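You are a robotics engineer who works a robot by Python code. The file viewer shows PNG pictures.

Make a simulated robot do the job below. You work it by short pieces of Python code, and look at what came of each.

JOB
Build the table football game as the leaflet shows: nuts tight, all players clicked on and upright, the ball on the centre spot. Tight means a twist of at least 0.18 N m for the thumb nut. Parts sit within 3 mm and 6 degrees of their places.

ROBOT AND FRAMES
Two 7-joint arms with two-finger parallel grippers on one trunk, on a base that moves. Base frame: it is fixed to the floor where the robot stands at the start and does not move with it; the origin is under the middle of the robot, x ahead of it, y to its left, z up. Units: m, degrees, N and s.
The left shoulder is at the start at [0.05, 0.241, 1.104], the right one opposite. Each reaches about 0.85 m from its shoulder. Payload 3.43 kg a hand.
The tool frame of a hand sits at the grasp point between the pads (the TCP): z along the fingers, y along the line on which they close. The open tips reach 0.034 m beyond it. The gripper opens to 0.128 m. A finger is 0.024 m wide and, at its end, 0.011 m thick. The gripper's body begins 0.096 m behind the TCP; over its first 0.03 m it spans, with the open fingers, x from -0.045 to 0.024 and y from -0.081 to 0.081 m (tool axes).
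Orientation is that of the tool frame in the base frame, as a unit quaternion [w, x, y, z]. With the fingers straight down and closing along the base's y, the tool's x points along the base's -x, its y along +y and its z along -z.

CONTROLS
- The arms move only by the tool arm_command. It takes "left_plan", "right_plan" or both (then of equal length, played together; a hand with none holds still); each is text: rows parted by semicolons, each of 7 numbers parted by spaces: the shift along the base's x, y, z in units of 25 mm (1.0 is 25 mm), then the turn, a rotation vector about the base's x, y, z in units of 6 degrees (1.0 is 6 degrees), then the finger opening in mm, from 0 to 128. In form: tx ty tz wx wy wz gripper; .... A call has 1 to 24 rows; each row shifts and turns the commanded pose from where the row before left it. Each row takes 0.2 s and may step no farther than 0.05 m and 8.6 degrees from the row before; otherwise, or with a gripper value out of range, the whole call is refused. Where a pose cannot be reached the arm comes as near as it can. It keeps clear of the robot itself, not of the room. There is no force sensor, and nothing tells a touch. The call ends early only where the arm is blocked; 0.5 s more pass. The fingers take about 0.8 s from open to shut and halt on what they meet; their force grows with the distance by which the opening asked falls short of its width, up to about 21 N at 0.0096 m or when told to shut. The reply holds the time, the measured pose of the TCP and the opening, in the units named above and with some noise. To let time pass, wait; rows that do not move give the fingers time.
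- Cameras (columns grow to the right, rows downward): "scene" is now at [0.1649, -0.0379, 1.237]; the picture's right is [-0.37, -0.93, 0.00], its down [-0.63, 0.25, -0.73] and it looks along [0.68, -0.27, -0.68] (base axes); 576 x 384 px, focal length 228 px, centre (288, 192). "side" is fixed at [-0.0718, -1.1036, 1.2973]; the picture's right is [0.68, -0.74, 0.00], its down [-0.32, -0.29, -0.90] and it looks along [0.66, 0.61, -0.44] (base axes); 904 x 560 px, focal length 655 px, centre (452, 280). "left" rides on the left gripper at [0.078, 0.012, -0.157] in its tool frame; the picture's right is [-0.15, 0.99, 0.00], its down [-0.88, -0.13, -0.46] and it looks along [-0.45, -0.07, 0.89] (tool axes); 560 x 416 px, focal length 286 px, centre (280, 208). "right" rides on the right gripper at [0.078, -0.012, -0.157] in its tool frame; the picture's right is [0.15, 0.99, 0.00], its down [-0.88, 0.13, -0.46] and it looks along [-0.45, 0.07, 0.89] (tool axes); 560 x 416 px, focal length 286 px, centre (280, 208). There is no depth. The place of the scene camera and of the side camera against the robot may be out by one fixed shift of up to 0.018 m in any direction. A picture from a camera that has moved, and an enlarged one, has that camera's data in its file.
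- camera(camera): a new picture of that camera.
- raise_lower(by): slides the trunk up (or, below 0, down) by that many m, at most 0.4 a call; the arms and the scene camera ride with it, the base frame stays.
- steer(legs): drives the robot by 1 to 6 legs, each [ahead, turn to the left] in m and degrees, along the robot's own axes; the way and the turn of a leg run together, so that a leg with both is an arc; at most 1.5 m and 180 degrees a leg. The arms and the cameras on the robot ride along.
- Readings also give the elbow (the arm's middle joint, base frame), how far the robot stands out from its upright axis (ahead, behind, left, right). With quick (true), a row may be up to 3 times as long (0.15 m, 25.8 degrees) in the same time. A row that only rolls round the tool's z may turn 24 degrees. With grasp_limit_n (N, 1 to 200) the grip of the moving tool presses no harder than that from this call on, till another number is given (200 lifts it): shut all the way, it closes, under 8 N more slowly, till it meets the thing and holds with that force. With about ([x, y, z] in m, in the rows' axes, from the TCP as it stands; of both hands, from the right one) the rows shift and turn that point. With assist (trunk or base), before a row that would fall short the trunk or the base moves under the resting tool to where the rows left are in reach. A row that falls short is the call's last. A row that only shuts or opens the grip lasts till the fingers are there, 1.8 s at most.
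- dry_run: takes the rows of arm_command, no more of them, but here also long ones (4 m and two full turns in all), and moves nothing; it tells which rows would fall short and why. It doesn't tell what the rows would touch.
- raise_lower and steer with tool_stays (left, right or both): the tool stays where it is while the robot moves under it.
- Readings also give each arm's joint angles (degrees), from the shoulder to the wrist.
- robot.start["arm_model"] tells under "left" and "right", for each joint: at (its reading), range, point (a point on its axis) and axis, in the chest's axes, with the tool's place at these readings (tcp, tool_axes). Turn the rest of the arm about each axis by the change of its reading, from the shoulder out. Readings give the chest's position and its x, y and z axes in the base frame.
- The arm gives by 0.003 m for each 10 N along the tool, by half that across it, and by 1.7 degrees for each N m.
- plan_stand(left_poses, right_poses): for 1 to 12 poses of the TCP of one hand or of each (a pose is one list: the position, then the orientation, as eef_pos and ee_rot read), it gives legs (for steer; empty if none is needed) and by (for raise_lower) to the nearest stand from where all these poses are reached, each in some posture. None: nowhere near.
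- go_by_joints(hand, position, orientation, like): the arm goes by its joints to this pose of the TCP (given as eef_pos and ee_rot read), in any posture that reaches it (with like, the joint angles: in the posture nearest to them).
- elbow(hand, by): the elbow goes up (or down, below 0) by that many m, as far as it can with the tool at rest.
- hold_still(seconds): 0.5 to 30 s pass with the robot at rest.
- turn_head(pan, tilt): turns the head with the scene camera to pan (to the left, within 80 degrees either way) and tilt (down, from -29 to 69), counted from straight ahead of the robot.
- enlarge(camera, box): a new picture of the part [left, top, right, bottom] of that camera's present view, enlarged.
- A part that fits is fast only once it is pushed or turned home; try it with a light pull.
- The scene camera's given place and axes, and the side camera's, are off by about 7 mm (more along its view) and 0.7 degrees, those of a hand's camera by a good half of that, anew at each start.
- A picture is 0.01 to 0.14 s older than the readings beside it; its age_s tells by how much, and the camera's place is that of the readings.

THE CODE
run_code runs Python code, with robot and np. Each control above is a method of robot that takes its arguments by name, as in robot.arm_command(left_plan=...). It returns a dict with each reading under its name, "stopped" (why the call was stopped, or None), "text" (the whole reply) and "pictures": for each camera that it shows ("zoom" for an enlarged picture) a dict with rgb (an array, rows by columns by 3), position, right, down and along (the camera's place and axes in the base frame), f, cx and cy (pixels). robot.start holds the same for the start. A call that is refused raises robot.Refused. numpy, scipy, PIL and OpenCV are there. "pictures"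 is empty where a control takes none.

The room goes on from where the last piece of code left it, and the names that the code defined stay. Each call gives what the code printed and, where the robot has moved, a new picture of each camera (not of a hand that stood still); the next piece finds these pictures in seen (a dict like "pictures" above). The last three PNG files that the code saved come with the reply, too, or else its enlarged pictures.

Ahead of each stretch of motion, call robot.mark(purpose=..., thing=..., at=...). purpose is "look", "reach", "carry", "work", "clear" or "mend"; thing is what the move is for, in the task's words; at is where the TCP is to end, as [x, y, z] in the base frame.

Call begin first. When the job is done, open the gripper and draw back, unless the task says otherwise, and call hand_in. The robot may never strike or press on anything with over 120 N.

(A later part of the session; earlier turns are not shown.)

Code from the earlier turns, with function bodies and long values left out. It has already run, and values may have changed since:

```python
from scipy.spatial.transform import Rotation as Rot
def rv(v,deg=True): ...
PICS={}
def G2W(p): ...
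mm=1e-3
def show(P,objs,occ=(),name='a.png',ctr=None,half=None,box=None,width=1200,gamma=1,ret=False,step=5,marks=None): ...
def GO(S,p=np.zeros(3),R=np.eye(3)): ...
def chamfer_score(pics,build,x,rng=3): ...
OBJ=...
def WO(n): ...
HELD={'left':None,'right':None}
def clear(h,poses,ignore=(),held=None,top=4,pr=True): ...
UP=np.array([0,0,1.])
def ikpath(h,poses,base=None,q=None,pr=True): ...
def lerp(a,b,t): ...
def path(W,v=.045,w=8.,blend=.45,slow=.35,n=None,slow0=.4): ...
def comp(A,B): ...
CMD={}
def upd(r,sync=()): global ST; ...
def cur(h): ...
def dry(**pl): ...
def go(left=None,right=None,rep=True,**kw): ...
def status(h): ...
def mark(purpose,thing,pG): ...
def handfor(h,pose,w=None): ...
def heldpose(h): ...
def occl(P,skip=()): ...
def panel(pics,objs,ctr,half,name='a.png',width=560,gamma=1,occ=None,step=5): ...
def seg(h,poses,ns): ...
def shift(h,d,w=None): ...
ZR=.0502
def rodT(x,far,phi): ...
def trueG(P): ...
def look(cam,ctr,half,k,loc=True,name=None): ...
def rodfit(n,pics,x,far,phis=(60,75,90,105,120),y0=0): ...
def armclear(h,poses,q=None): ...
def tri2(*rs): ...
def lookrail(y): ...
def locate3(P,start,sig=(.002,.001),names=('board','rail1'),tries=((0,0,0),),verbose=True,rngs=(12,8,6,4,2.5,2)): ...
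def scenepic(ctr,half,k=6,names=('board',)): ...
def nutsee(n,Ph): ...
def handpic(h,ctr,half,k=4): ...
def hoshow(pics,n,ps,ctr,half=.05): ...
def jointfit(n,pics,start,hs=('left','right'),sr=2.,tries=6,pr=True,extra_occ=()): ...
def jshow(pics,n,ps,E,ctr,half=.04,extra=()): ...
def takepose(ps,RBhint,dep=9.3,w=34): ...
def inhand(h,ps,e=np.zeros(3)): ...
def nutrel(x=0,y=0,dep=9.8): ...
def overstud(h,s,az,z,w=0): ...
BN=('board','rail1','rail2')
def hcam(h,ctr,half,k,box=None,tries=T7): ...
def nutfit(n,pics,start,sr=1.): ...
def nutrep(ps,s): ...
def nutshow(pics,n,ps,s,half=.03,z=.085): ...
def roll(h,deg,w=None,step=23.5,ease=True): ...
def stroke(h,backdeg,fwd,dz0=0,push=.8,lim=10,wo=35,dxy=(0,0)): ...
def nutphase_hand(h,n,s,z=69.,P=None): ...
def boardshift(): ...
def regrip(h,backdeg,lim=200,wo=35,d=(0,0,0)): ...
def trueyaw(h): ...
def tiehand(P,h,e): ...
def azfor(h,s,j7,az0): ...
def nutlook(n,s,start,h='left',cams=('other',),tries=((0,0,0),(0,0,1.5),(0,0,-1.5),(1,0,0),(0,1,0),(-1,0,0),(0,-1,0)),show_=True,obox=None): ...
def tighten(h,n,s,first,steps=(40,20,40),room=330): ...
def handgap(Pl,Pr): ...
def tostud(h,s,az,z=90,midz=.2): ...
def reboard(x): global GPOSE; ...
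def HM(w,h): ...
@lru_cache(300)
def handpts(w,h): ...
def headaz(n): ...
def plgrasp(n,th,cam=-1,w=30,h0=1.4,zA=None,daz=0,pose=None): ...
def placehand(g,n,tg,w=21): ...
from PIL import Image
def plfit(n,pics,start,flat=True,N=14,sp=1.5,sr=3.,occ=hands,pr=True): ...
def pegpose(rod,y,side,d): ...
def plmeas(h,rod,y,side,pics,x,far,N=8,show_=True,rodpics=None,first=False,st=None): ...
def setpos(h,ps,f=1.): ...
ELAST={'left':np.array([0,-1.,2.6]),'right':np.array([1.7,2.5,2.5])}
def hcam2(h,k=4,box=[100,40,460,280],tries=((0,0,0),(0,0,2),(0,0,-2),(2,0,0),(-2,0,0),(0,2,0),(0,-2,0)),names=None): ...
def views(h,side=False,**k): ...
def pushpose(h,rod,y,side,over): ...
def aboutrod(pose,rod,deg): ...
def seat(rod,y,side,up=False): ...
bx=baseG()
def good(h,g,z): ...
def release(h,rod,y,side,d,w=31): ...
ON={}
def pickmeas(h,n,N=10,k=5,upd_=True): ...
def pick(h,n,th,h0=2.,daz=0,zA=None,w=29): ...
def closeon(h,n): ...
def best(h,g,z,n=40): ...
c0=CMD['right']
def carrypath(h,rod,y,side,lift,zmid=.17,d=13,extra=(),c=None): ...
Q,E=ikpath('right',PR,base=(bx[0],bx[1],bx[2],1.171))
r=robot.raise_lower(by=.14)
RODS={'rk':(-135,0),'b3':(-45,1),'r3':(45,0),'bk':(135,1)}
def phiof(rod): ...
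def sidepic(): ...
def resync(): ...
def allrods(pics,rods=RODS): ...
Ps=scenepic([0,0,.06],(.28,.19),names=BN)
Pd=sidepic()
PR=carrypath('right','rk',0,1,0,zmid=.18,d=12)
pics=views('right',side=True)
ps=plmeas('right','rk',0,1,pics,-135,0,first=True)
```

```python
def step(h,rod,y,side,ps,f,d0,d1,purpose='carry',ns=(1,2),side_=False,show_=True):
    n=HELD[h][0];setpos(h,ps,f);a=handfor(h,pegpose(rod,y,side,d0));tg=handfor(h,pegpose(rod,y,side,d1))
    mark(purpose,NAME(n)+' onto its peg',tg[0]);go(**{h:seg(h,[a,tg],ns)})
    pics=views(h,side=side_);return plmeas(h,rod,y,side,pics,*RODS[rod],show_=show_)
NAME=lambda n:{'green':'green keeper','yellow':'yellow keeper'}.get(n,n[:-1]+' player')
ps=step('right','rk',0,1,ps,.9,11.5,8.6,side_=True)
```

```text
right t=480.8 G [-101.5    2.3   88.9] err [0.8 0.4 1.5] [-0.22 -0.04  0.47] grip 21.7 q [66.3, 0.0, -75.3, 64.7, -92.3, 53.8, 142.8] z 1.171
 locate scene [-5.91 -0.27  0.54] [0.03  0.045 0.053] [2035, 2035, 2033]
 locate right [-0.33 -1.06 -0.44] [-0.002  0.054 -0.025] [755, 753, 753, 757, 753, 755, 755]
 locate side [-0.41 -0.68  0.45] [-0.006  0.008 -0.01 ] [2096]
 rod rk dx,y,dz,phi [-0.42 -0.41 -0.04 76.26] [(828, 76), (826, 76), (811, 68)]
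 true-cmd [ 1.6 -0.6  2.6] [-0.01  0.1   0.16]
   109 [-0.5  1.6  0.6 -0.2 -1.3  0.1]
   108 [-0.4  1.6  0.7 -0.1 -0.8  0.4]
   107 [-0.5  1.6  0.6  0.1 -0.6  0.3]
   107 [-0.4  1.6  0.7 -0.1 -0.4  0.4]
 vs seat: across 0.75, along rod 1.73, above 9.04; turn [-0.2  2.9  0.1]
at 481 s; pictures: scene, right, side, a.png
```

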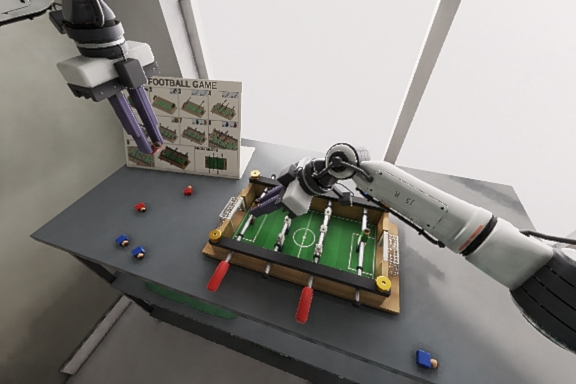

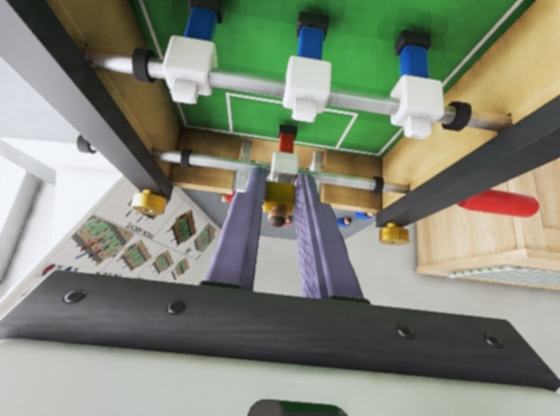

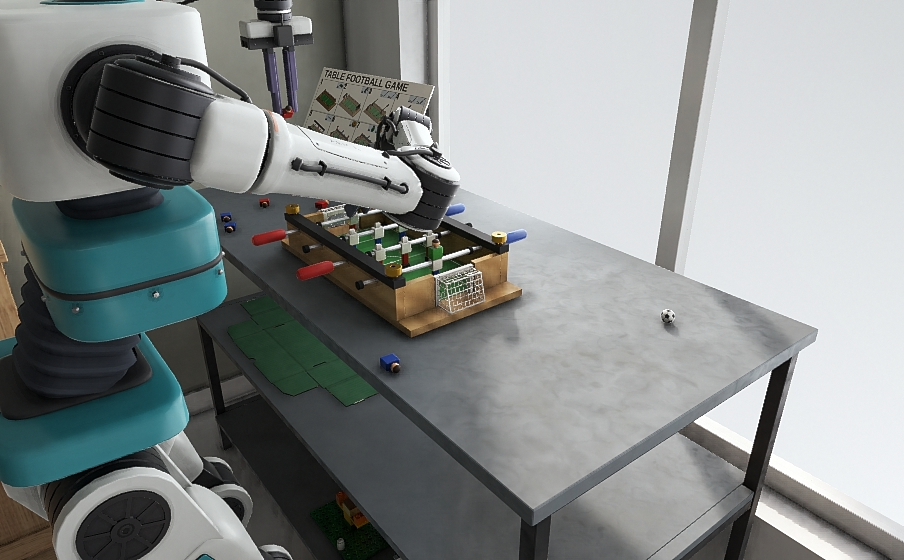

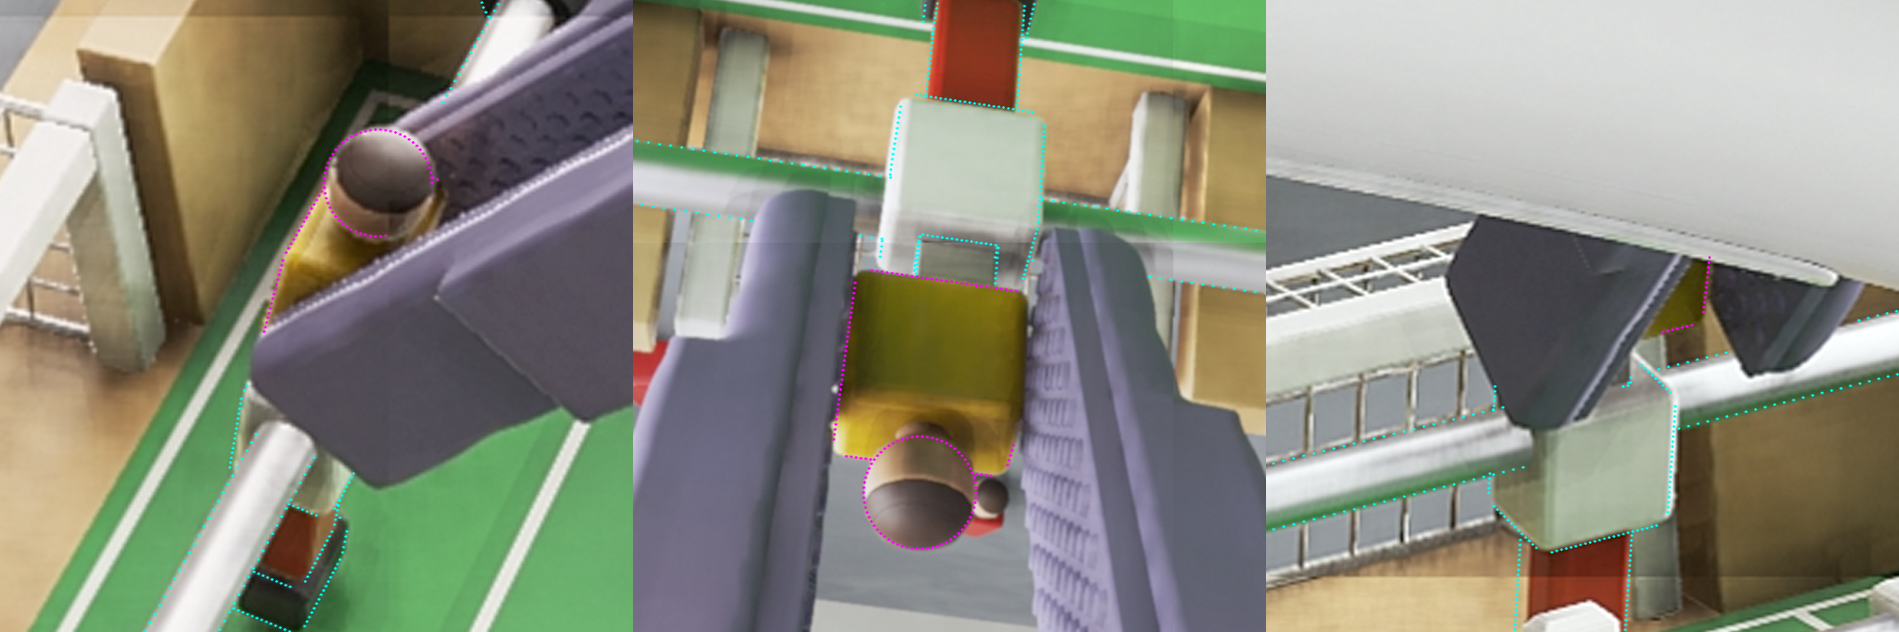

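```python
ps=step('right','rk',0,1,ps,.85,9.2,6.5,ns=(2,2),side_=True)
```

```text
right t=481.8 G [-105.5   -0.3   88.8] err [-0.1 -0.7  1.6] [-0.4  -0.02 -0.04] grip 21.7 q [68.8, -2.3, -77.1, 63.1, -93.8, 56.5, 146.4] z 1.171
 locate scene [-5.9  -0.16  0.63] [0.03  0.05  0.049] [2067, 2068, 2066]
 locate right [-0.23 -1.85  0.72] [-0.104 -0.076  0.094] [765, 764, 764, 767, 763, 765, 765]
 locate side [-0.38 -0.61  0.44] [-0.007  0.009 -0.011] [2151]
 rod rk dx,y,dz,phi [-0.38 -0.37 -0.09 79.73] [(816, 80), (814, 75), (814, 75)]
 true-cmd [ 1.8 -0.9  2.2] [-0.31 -0.01 -0.02]
   128 [ 0.2 -0.  -0.4 -0.3 -1.9  0.2]
   125 [ 0.2 -0.  -0.4 -0.  -1.7  0.7]
   125 [ 0.  -0.  -0.5 -0.2 -1.3  0.2]
   124 [-0.3 -0.1 -0.7 -0.4 -0.6  2.1]
 vs seat: across 1.40, along rod -0.11, above 6.12; turn [-0.3  1.6  0.2]
at 482 s; pictures: scene, right, side, a.png
```

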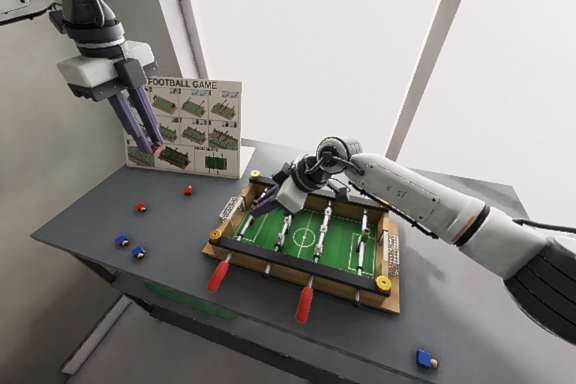

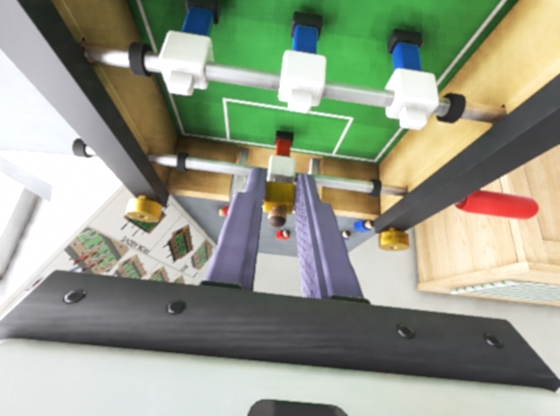

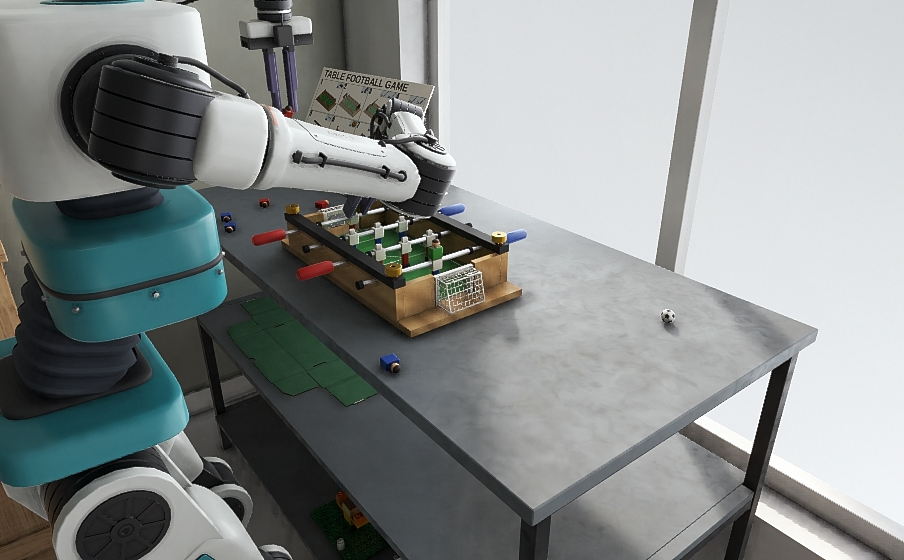

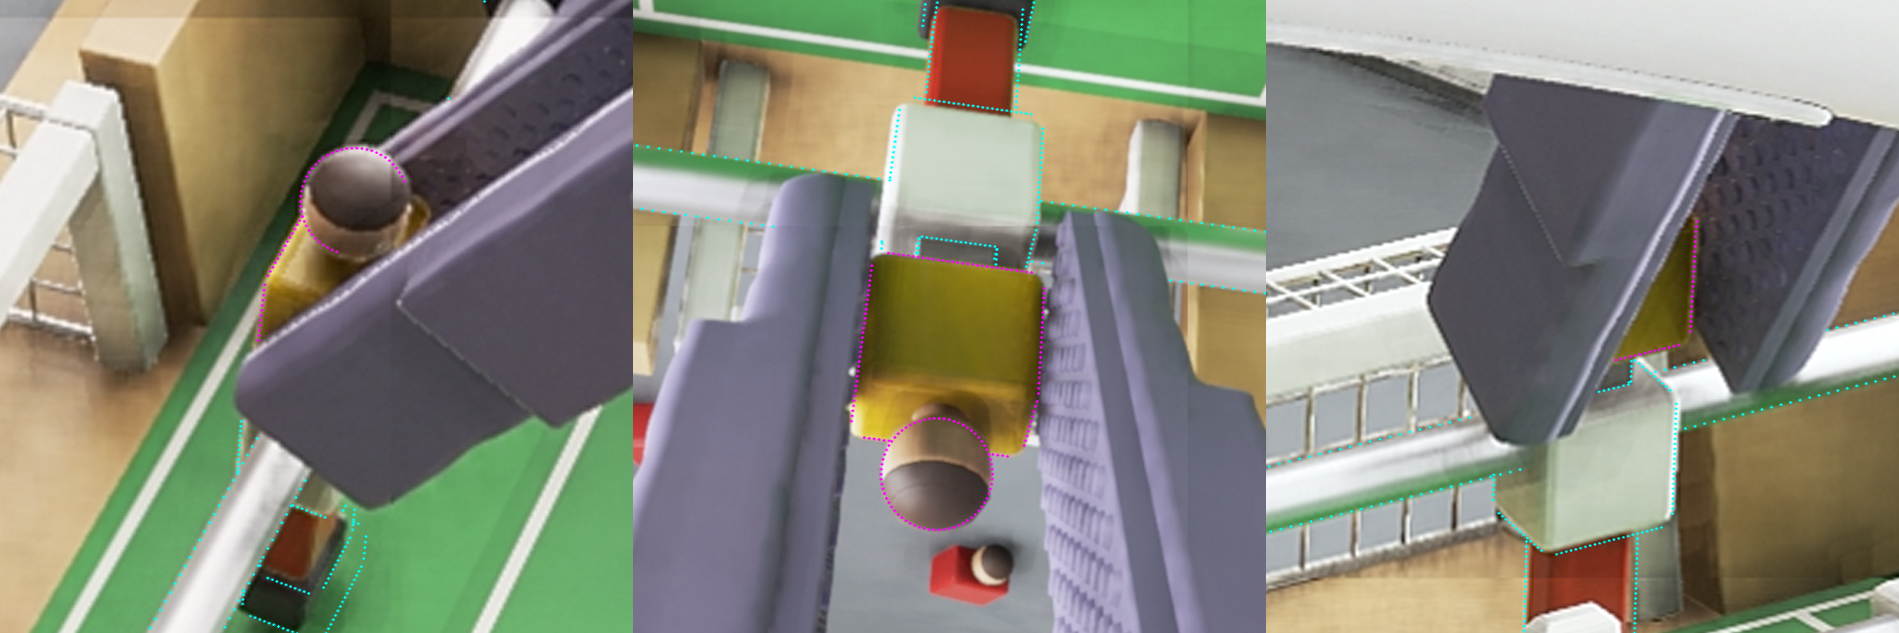

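```python
for c in OBJ['rk'][0]: print((c.c*1e3).round(1),(np.ptp(c.V,axis=0)*1e3).round(1),round(c.r*1e3,1),c.fit)
pics=views('right',side=True)
def rodphi(rod,pics,span=8,pr=True):
    x,far=RODS[rod];S=[c for c in OBJ[rod][0] if c.c[2]<-.012];rest=[c for c in OBJ[rod][0] if c.c[2]>=-.012];p=OBJ[rod][1];ph0=phiof(rod)
    O={id(P):[WO('board')]+occl(P,[rod]) for P in pics};A=np.arange(-span,span+.01,.5)+ph0
    sc=np.array([[chamfer_score([P],lambda v,P:([GO(S,p,rodT(x,far,a)[1])],O[id(P)]+[GO(rest,p,rodT(x,far,a)[1])]),0) for P in pics] for a in A])
    t=sc.sum(1);a=A[np.argmax(np.convolve(t,[.25,.5,.25],'same'))]
    if pr: print(' phi',rod,'%.1f'%a,'each',A[sc.argmax(0)].round(1),'contrast',(sc.max(0)-np.median(sc,0)).round())
    return a
rodphi('rk',pics)
Image.new('RGB',(8,8)).save('t.png')
```

```text
[-0.   2.5 -0. ] [  8.  283.9   8. ] 0.0 True
[   0.  -143.5   -0. ] [14.  8. 14.] 0.0 True
[  0.  174.2  -0. ] [20.  60.1 20. ] 0.0 True
[ 0.  74.1 -0. ] [14.  5. 14.] 0.0 True
[  0.  -74.1  -0. ] [14.  5. 14.] 0.0 True
[ 0.   0.  -4.4] [11.6 16.  16.7] 1.5 True
[0.  0.  9.8] [ 5.  10.   8.8] 0.0 True
[  0.    0.  -26.2] [ 6.6  9.6 21.3] 1.2 True
[ -0.    0.  -41.5] [ 9.6 12.6  6.6] 1.2 True
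 locate scene [-5.92 -0.15  0.61] [0.029 0.047 0.049] [2068, 2066, 2066]
 locate right [-0.27 -1.86  0.71] [-0.1   -0.081  0.088] [763, 763, 763, 765, 760, 762, 763]
 locate side [-0.38 -0.62  0.44] [-0.007  0.009 -0.011] [2148]
 phi rk 75.7 each [75.7 76.2 81.2] contrast [ 6. 12.  6.]
at 482 s; pictures: t.png
```

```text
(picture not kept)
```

```python
def setphi(rod,a): OBJ[rod][2]=rodT(*RODS[rod],a)[1]
def rodmeas(rod,pics):
    ph=phiof(rod);rodfit(rod,pics,*RODS[rod],phis=(ph,),y0=OBJ[rod][1][1]*1e3);setphi(rod,ph);a=rodphi(rod,pics);setphi(rod,a)
def plmeas(h,rod,y,side,pics,x=None,far=None,N=8,show_=True,first=False,st=None):
    n=HELD[h][0];rodmeas(rod,pics)
    t=trueG(pics[1]);st=st or (comp(t,HELD[h][1:]) if first else heldpose(h));print(' true-cmd',((t[0]-cur(h)[0])*1e3).round(1),Rot.from_matrix(t[1]@cur(h)[1].T).as_rotvec(degrees=True).round(2))
    ps=plfit(n,pics,st,flat=False,N=N,sr=1.5,sp=1.5,pr=False)
    s=seat(rod,y,side);d=(ps[0]-s[0])*1e3;z=s[1][:,2];e=np.array([z[2],0,-z[0]])
    print(' vs seat: across %.2f, along rod %.2f, above %.2f; turn'%(d@e,d[1],d@z),Rot.from_matrix(ps[1]@s[1].T).as_rotvec(degrees=True).round(1))
    if show_: panel(pics,[GO(OBJ[n][0],*ps),WO(rod)],s[0]+UP*.008,.04,width=min(700,1900//len(pics)),gamma=.8)
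    return ps
setphi('rk',75.7);ps=plmeas('right','rk',0,1,pics)
setpos('right',ps,.7)
mark('work','click the yellow keeper on',handfor('right',pegpose('rk',0,1,0))[0])
P0=[handfor('right',pegpose('rk',0,1,d)) for d in(3.5,1.5,0,-1.2)]
for p in P0:
    go(right=[p],rep=False);pics=views('right');ps=plmeas('right','rk',0,1,pics,st=pegpose('rk',0,1,max(.3,(p[0]-P0[2][0])[2]*1e3)),N=6)
```

```text
rod rk dx,y,dz,phi [-0.38 -0.4  -0.05 75.42] [(815, 75)]
 phi rk 75.7 each [75.7 76.2 81.2] contrast [ 6. 15.  8.]
 true-cmd [ 1.8 -0.9  2.2] [-0.31 -0.01 -0.03]
 vs seat: across 0.43, along rod -0.10, above 6.12; turn [-0.3 -2.3  0.2]
 locate scene [-6.   -0.12  0.62] [0.028 0.045 0.052] [2045, 2044, 2044]
 locate right [ 0.45 -0.98  0.46] [-0.094  0.024  0.116] [756, 756, 757, 756, 758, 756, 757]
 rod rk dx,y,dz,phi [-0.33 -0.74  0.04 78.71] [(523, 79)]
 phi rk 78.7 each [78.7 79.2] contrast [ 8. 20.]
 true-cmd [ 1.2 -1.6  1.8] [-0.02 -0.01 -0.08]
 vs seat: across 0.43, along rod -0.18, above 2.85; turn [0.1 1.  0.4]
 locate scene [-5.95 -0.25  0.63] [0.033 0.045 0.05 ] [2047, 2046, 2045]
 locate right [-0.02 -2.5   0.44] [-0.05   0.055  0.124] [759, 760, 760, 761, 758, 760, 760]
 rod rk dx,y,dz,phi [-0.29 -0.83  0.04 77.49] [(539, 77)]
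 phi rk 77.7 each [77.7 78.2] contrast [ 5. 19.]
 true-cmd [ 1.6 -1.5  1.8] [0.03 0.1  0.  ]
 vs seat: across 0.73, along rod -0.03, above 1.00; turn [ 0.1 -0.4  0.6]
 locate scene [-6.01 -0.23  0.7 ] [0.034 0.044 0.054] [2037, 2040, 2038]
 locate right [-0.36 -2.4  -0.08] [-0.03  -0.039  0.082] [759, 758, 758, 757, 758, 759, 759]
 rod rk dx,y,dz,phi [-0.44 -0.9  -0.02 75.31] [(539, 75)]
 phi rk 75.7 each [75.7 76.2] contrast [ 4. 14.]
 true-cmd [ 2.1 -1.5  2.4] [-0.03  0.12 -0.04]
 vs seat: across 0.54, along rod 0.08, above 0.18; turn [ 0.2 -2.   0.7]
 locate scene [-5.97 -0.35  0.64] [0.035 0.044 0.051] [2047, 2047, 2047]
 locate right [ 0.77 -1.76  0.58] [-0.037 -0.045 -0.029] [756, 755, 755, 754, 755, 756, 756]
 rod rk dx,y,dz,phi [-0.39 -0.98  0.03 73.88] [(536, 74)]
 phi rk 74.2 each [74.2 74.7] contrast [ 6. 18.]
 true-cmd [ 2.6 -1.5  3.5] [-0.09  0.16 -0.04]
 vs seat: across 0.52, along rod -0.04, above 0.32; turn [-0.1 -2.8  1.1]
at 484 s; pictures: scene, right, side, a.png
```

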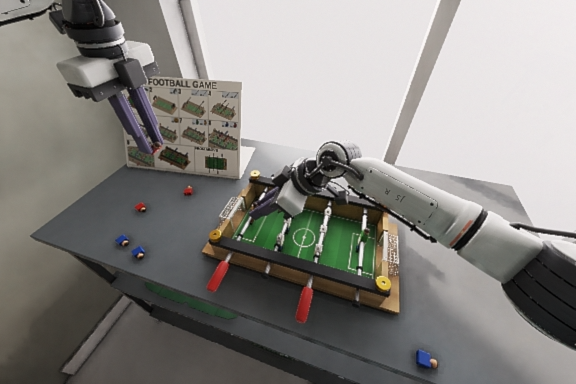

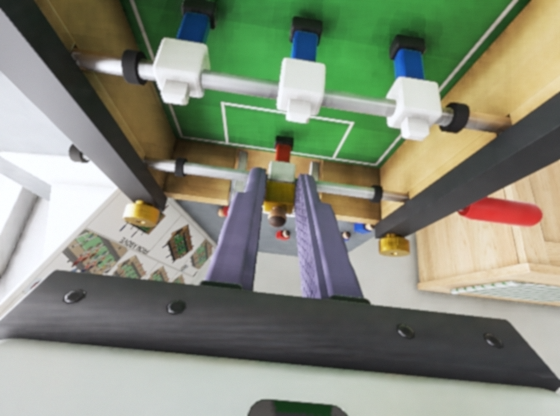

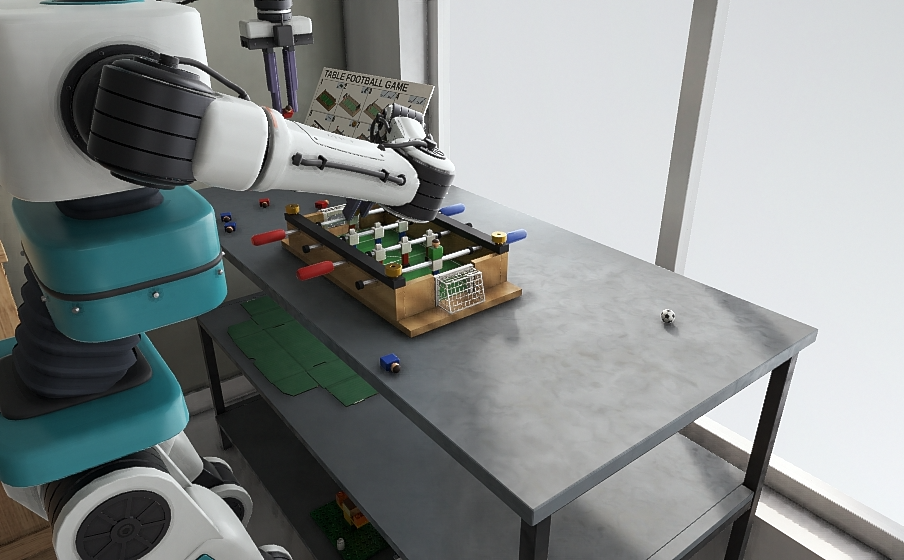

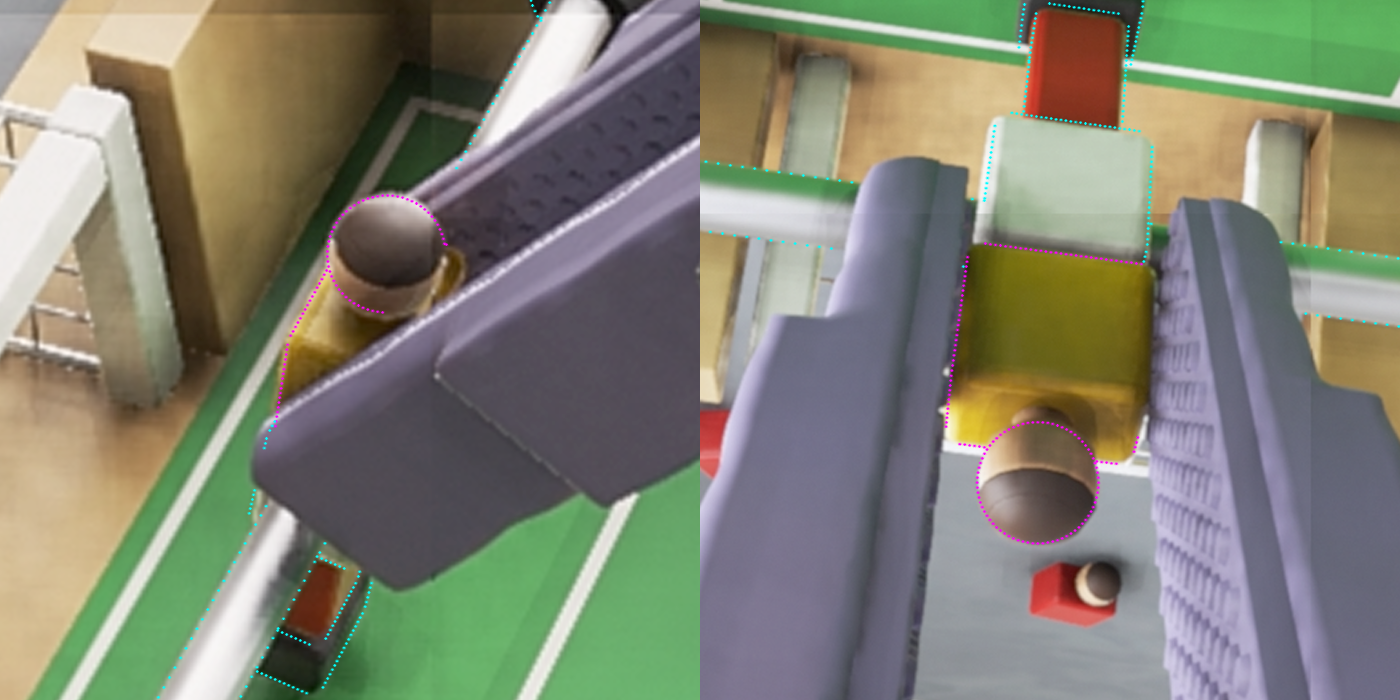

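```python
tg=shift('right',[-2.3,.4,-2.6])
mark('work','click the yellow keeper on',tg[0])
go(right=seg('right',[tg],[2]))
ELAST['right']+=[1,0,2.5]
pics=views('right',side=True);ps=plmeas('right','rk',0,1,pics,st=pegpose('rk',0,1,0),N=8)
```

```text
right t=485.0 G [-106.1    0.2   81.2] err [ 3.5 -0.7  4. ] [-0.33  0.17  0.09] grip 21.7 q [67.8, -2.6, -77.0, 62.0, -93.6, 55.6, 144.8] z 1.170
 locate scene [-5.8  -0.39  0.55] [0.037 0.063 0.049] [2031, 2030, 2031]
 locate right [ 0.14 -1.66  1.09] [-0.029  0.     0.086] [749, 749, 750, 753, 749, 748, 751]
 locate side [-0.4  -0.61  0.42] [-0.008  0.006 -0.012] [2126]
 rod rk dx,y,dz,phi [-0.48 -0.95 -0.09 74.15] [(769, 74)]
 phi rk 74.2 each [74.2 74.2 80.7] contrast [ 6. 13. 12.]
 true-cmd [ 4.7 -1.9  6.1] [-0.19  0.15  0.07]
 vs seat: across -0.43, along rod -0.24, above -0.16; turn [-0.4 -0.9  1.9]
at 485 s; pictures: scene, side, a.png
```

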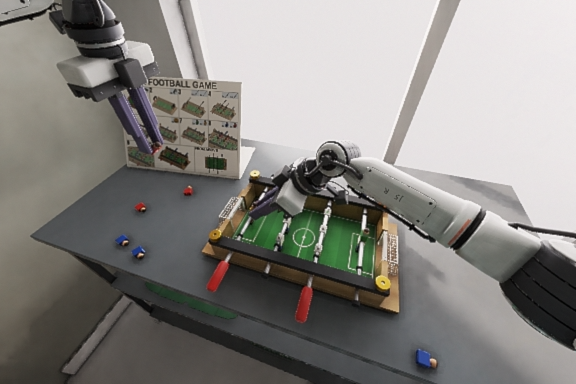

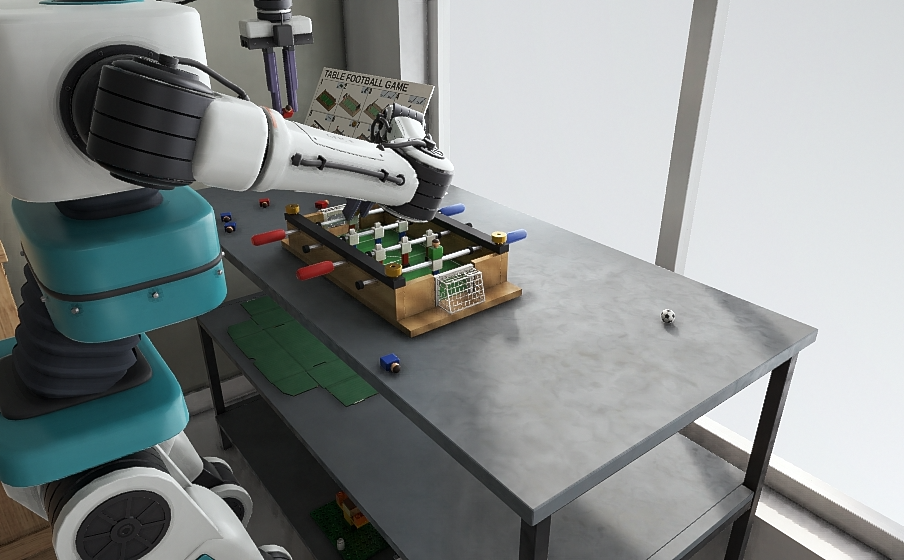

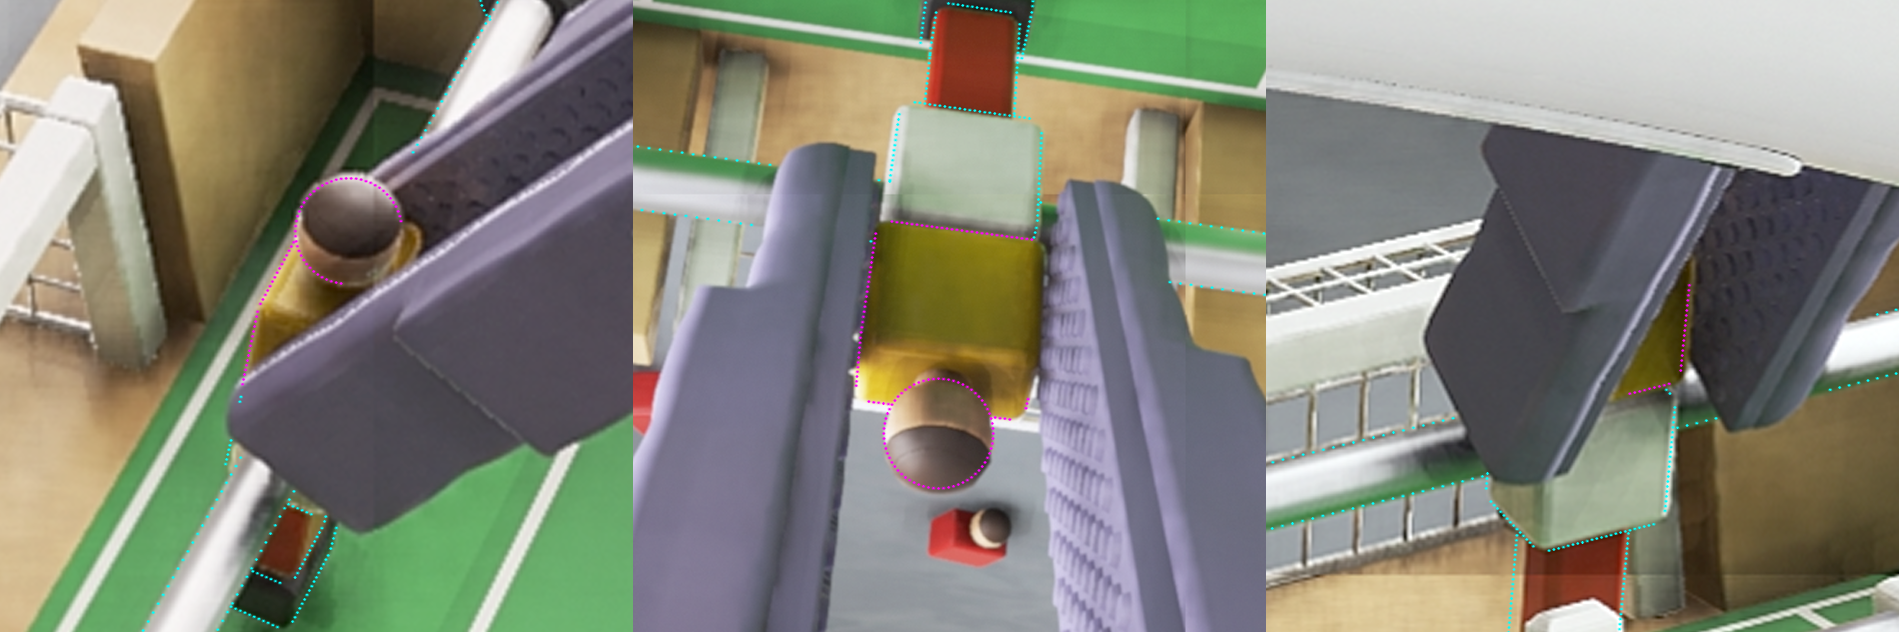

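```python
def aboutrod(pose,rod,deg,e=(0,0,0)):
    c=OBJ[rod][1]-np.array(e)*mm;R=rv([0,deg,0]);return (c+R@(pose[0]-c),R@pose[1],pose[2])
e=np.array([1.6,-1.5,1.8]);n0=shift('right',[3.1,.4,4.3])
PR=[n0]+[aboutrod(n0,'rk',a,e) for a in(-3,-8,-12.5,-15)]
u=PR[-1];pl=(u[0]+np.array([1.2,0,5.5])*mm,u[1],0);PR+=[lerp(u,pl,.5),pl]
ikpath('right',PR);dry(right=PR)
mark('work','turn the yellow keeper upright and try it with a light pull',pl[0])
go(right=PR);setphi('rk',89);ELAST['right']=np.array([.5,-1.5,-2.])
pics=views('right',side=True);ps=plmeas('right','rk',0,1,pics,st=pegpose('rk',0,1,.5),N=8)
```

```text
ik right maxerr 0.0@0 end [ 79. -14. -86.  49. -90.  65. 150.] min j4 49 j7 145..150 j6 55..65
 dry: every row is in reach
 right t=486.9 G [-115.1    1.4   94.4] err [-0.2  0.   0.6] [-0.42  0.12  0.17] grip 21.7 q [76.7, -13.5, -81.0, 49.9, -94.4, 67.6, 149.5] z 1.169
 locate scene [-6.28 -0.27  0.85] [0.029 0.031 0.042] [2171, 2172, 2172]
 locate right [-1.09 -1.23  1.38] [-0.209 -0.177 -0.026] [664, 691, 222, 692, 637, 665, 197]
 locate side [-0.34 -0.64  0.38] [-0.005  0.007 -0.009] [2390]
 rod rk dx,y,dz,phi [ 0.06  0.67 -0.21 86.71] [(750, 87)]
 phi rk 87.0 each [87.  87.5 87. ] contrast [12. 16.  5.]
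 true-cmd [ 1.2 -0.8  2.3] [-0.21 -0.02 -0.03]
 vs seat: across -0.06, along rod -0.15, above 6.57; turn [-0.6 -2.7  0.8]
at 487 s; pictures: scene, right, side, a.png
```

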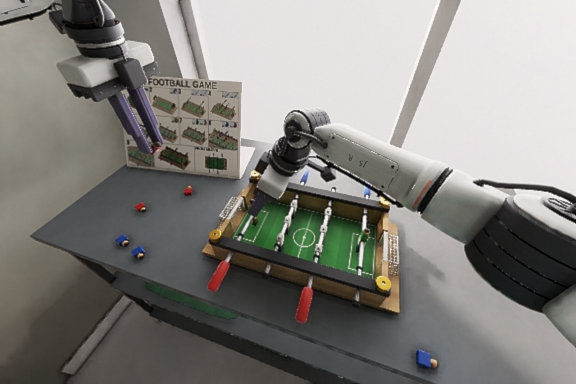

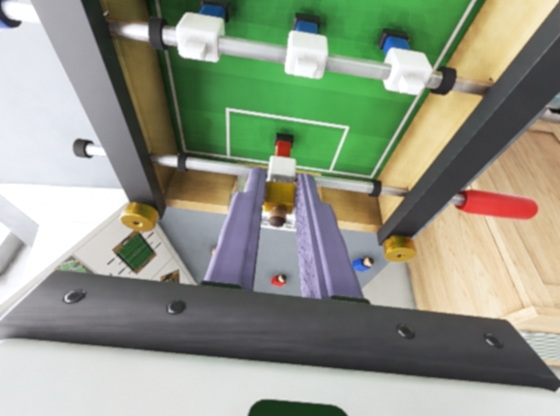

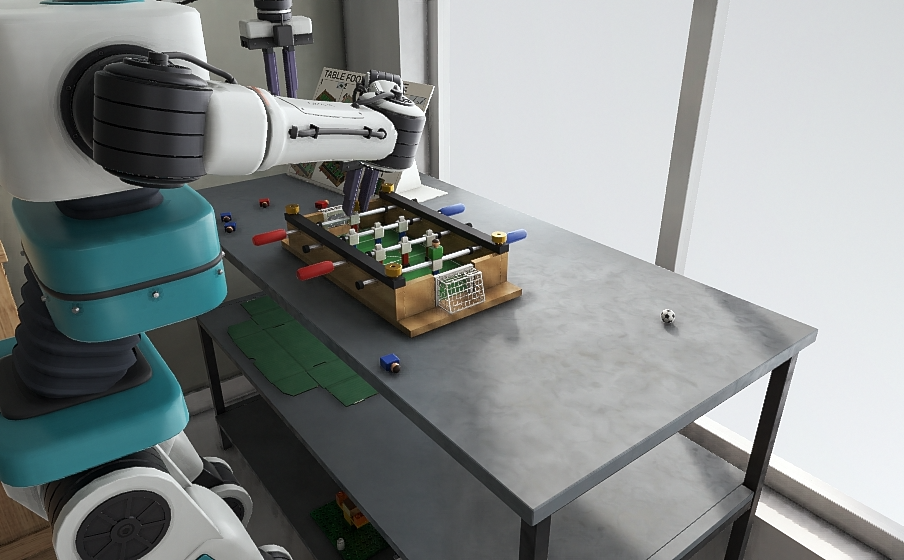

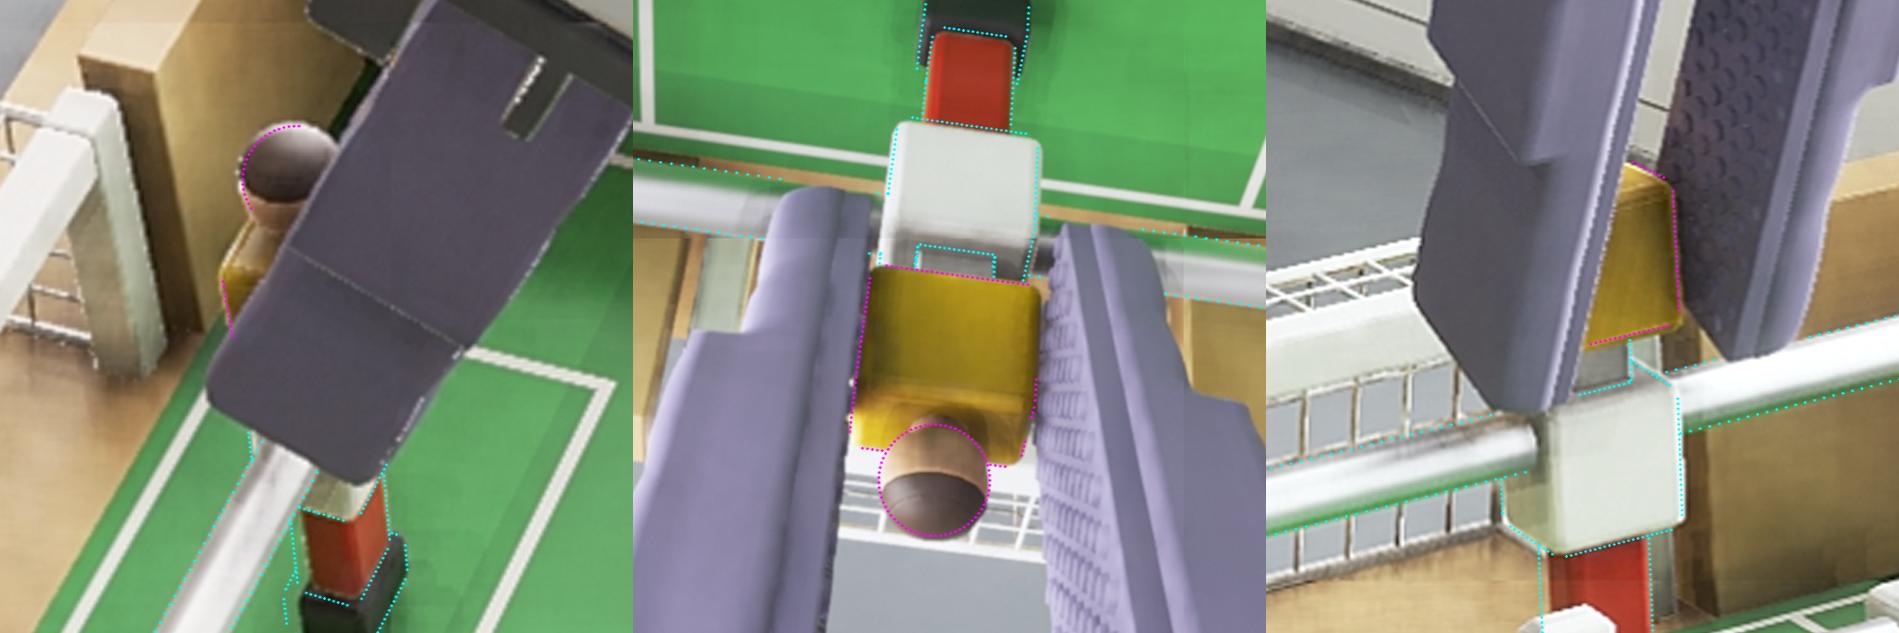

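```python
Pd=pics[2]
ims=[show(Pd,[],[],ctr=G2W(c),half=.022,width=900,ret=True,gamma=.9) for c in([.135,0,.058],[-.135,0,.060])]
Image.fromarray(np.hstack([i[:890] for i in ims])).save('a.png')
Ps=pics[0]
ims=[show(Ps,[],[],ctr=G2W([.135,0,.058]),half=.03,width=800,ret=True,gamma=.8),show(Ps,[WO('green'),WO('bk')],[],ctr=G2W([.135,0,.058]),half=.03,width=800,ret=True,gamma=.8)]
Image.fromarray(np.hstack([i[:790] for i in ims])).save('b.png')
print([k for k in PICS if 'leaf' in k.lower() or k.startswith('L')][:20])
```

```text
['L0', 'LS', 'LC', 'LF', 'L1', 'L2', 'L3', 'L4', 'L5', 'L6', 'L6b', 'L7', 'L8', 'L10']
at 487 s; pictures: a.png, b.png
```

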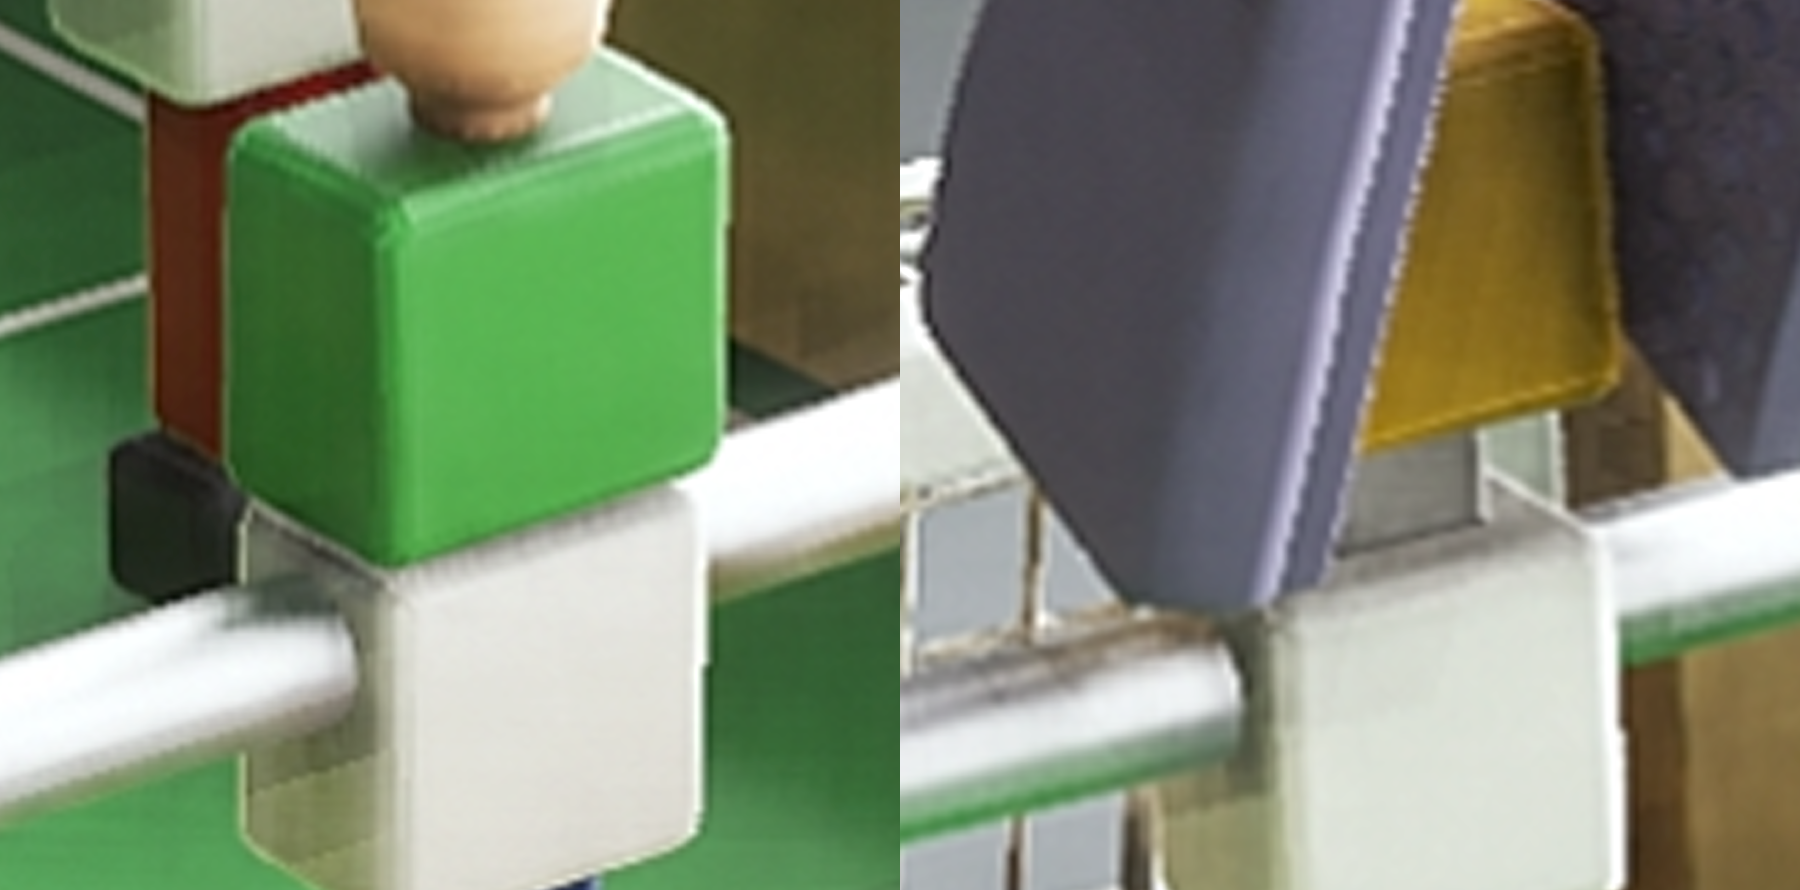

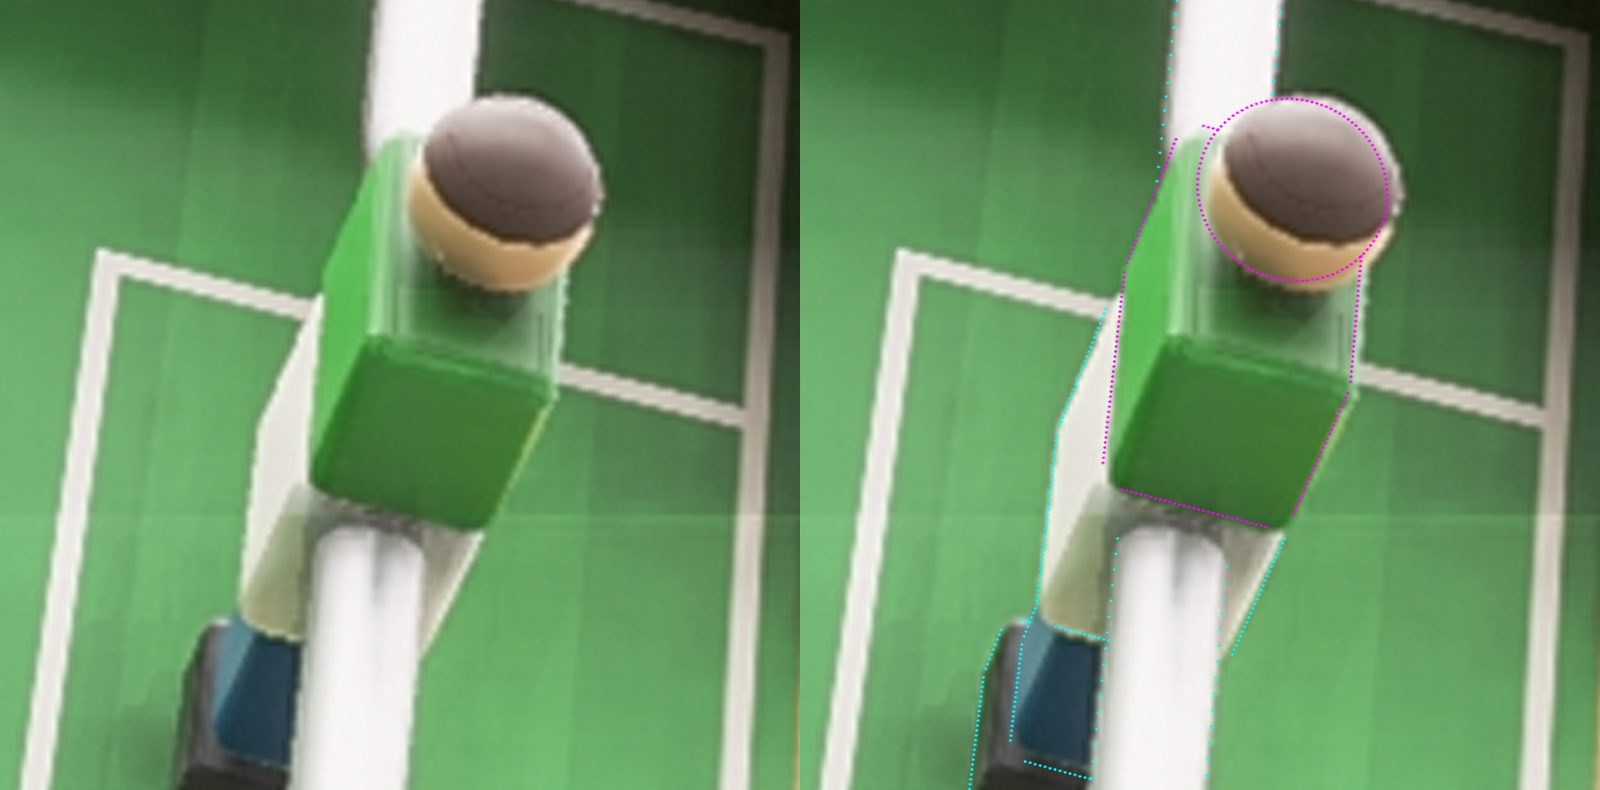

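```python
setpos('right',ps,1.)
def uppose(rod,y,side,d,yrod=0.,x=None):
    p,R=seat(rod,y,side,up=True);p=p.copy();p[0]=RODS[rod][0]*mm if x is None else x*mm;p[1]=(y+yrod)*mm;p[2]=ZR+.0065+d*mm;return p,R
print('hand turn needed',Rot.from_matrix(handfor('right',uppose('rk',0,1,0))[1]@cur('right')[1].T).as_rotvec(degrees=True).round(1))
a=handfor('right',uppose('rk',0,1,4,yrod=.3));b=handfor('right',uppose('rk',0,1,0,yrod=.3));c=(b[0]+np.array([-1.,0,-4.5])*mm,b[1],0)
mark('mend','click the yellow keeper on again',c[0])
go(right=seg('right',[a,b,c],[1,2,3]));setphi('rk',90);ELAST['right']=np.array([2.4,-1.2,6.3])
pics=views('right',side=True);ps=plmeas('right','rk',0,1,pics,st=pegpose('rk',0,1,0),N=8)
```

```text
hand turn needed [-0.   0.7 -0. ]
 right t=488.3 G [-114.2    1.7   88.1] err [2.  0.6 5.4] [ 0.01  0.55 -0.03] grip 21.7 q [75.7, -12.7, -81.2, 50.9, -94.9, 66.0, 149.4] z 1.170
 locate scene [-6.08 -0.34  0.77] [0.032 0.045 0.039] [2162, 2163, 2162]
 locate right [ 1.06 -1.21  2.63] [-0.496  0.111 -0.025] [687, 686, 687, 690, 687, 687, 689]
 locate side [-0.33 -0.63  0.38] [-0.005  0.007 -0.009] [2384]
 rod rk dx,y,dz,phi [-0.41  0.93 -0.19 88.32] [(673, 88)]
 phi rk 88.5 each [88.5 89.  88.5] contrast [10. 17.  5.]
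 true-cmd [ 2.3 -0.5  7.4] [-0.03  0.12 -0.01]
 vs seat: across 0.97, along rod -0.29, above 1.05; turn [-0.5 -3.1  0.1]
at 488 s; pictures: scene, right, side, a.png
```

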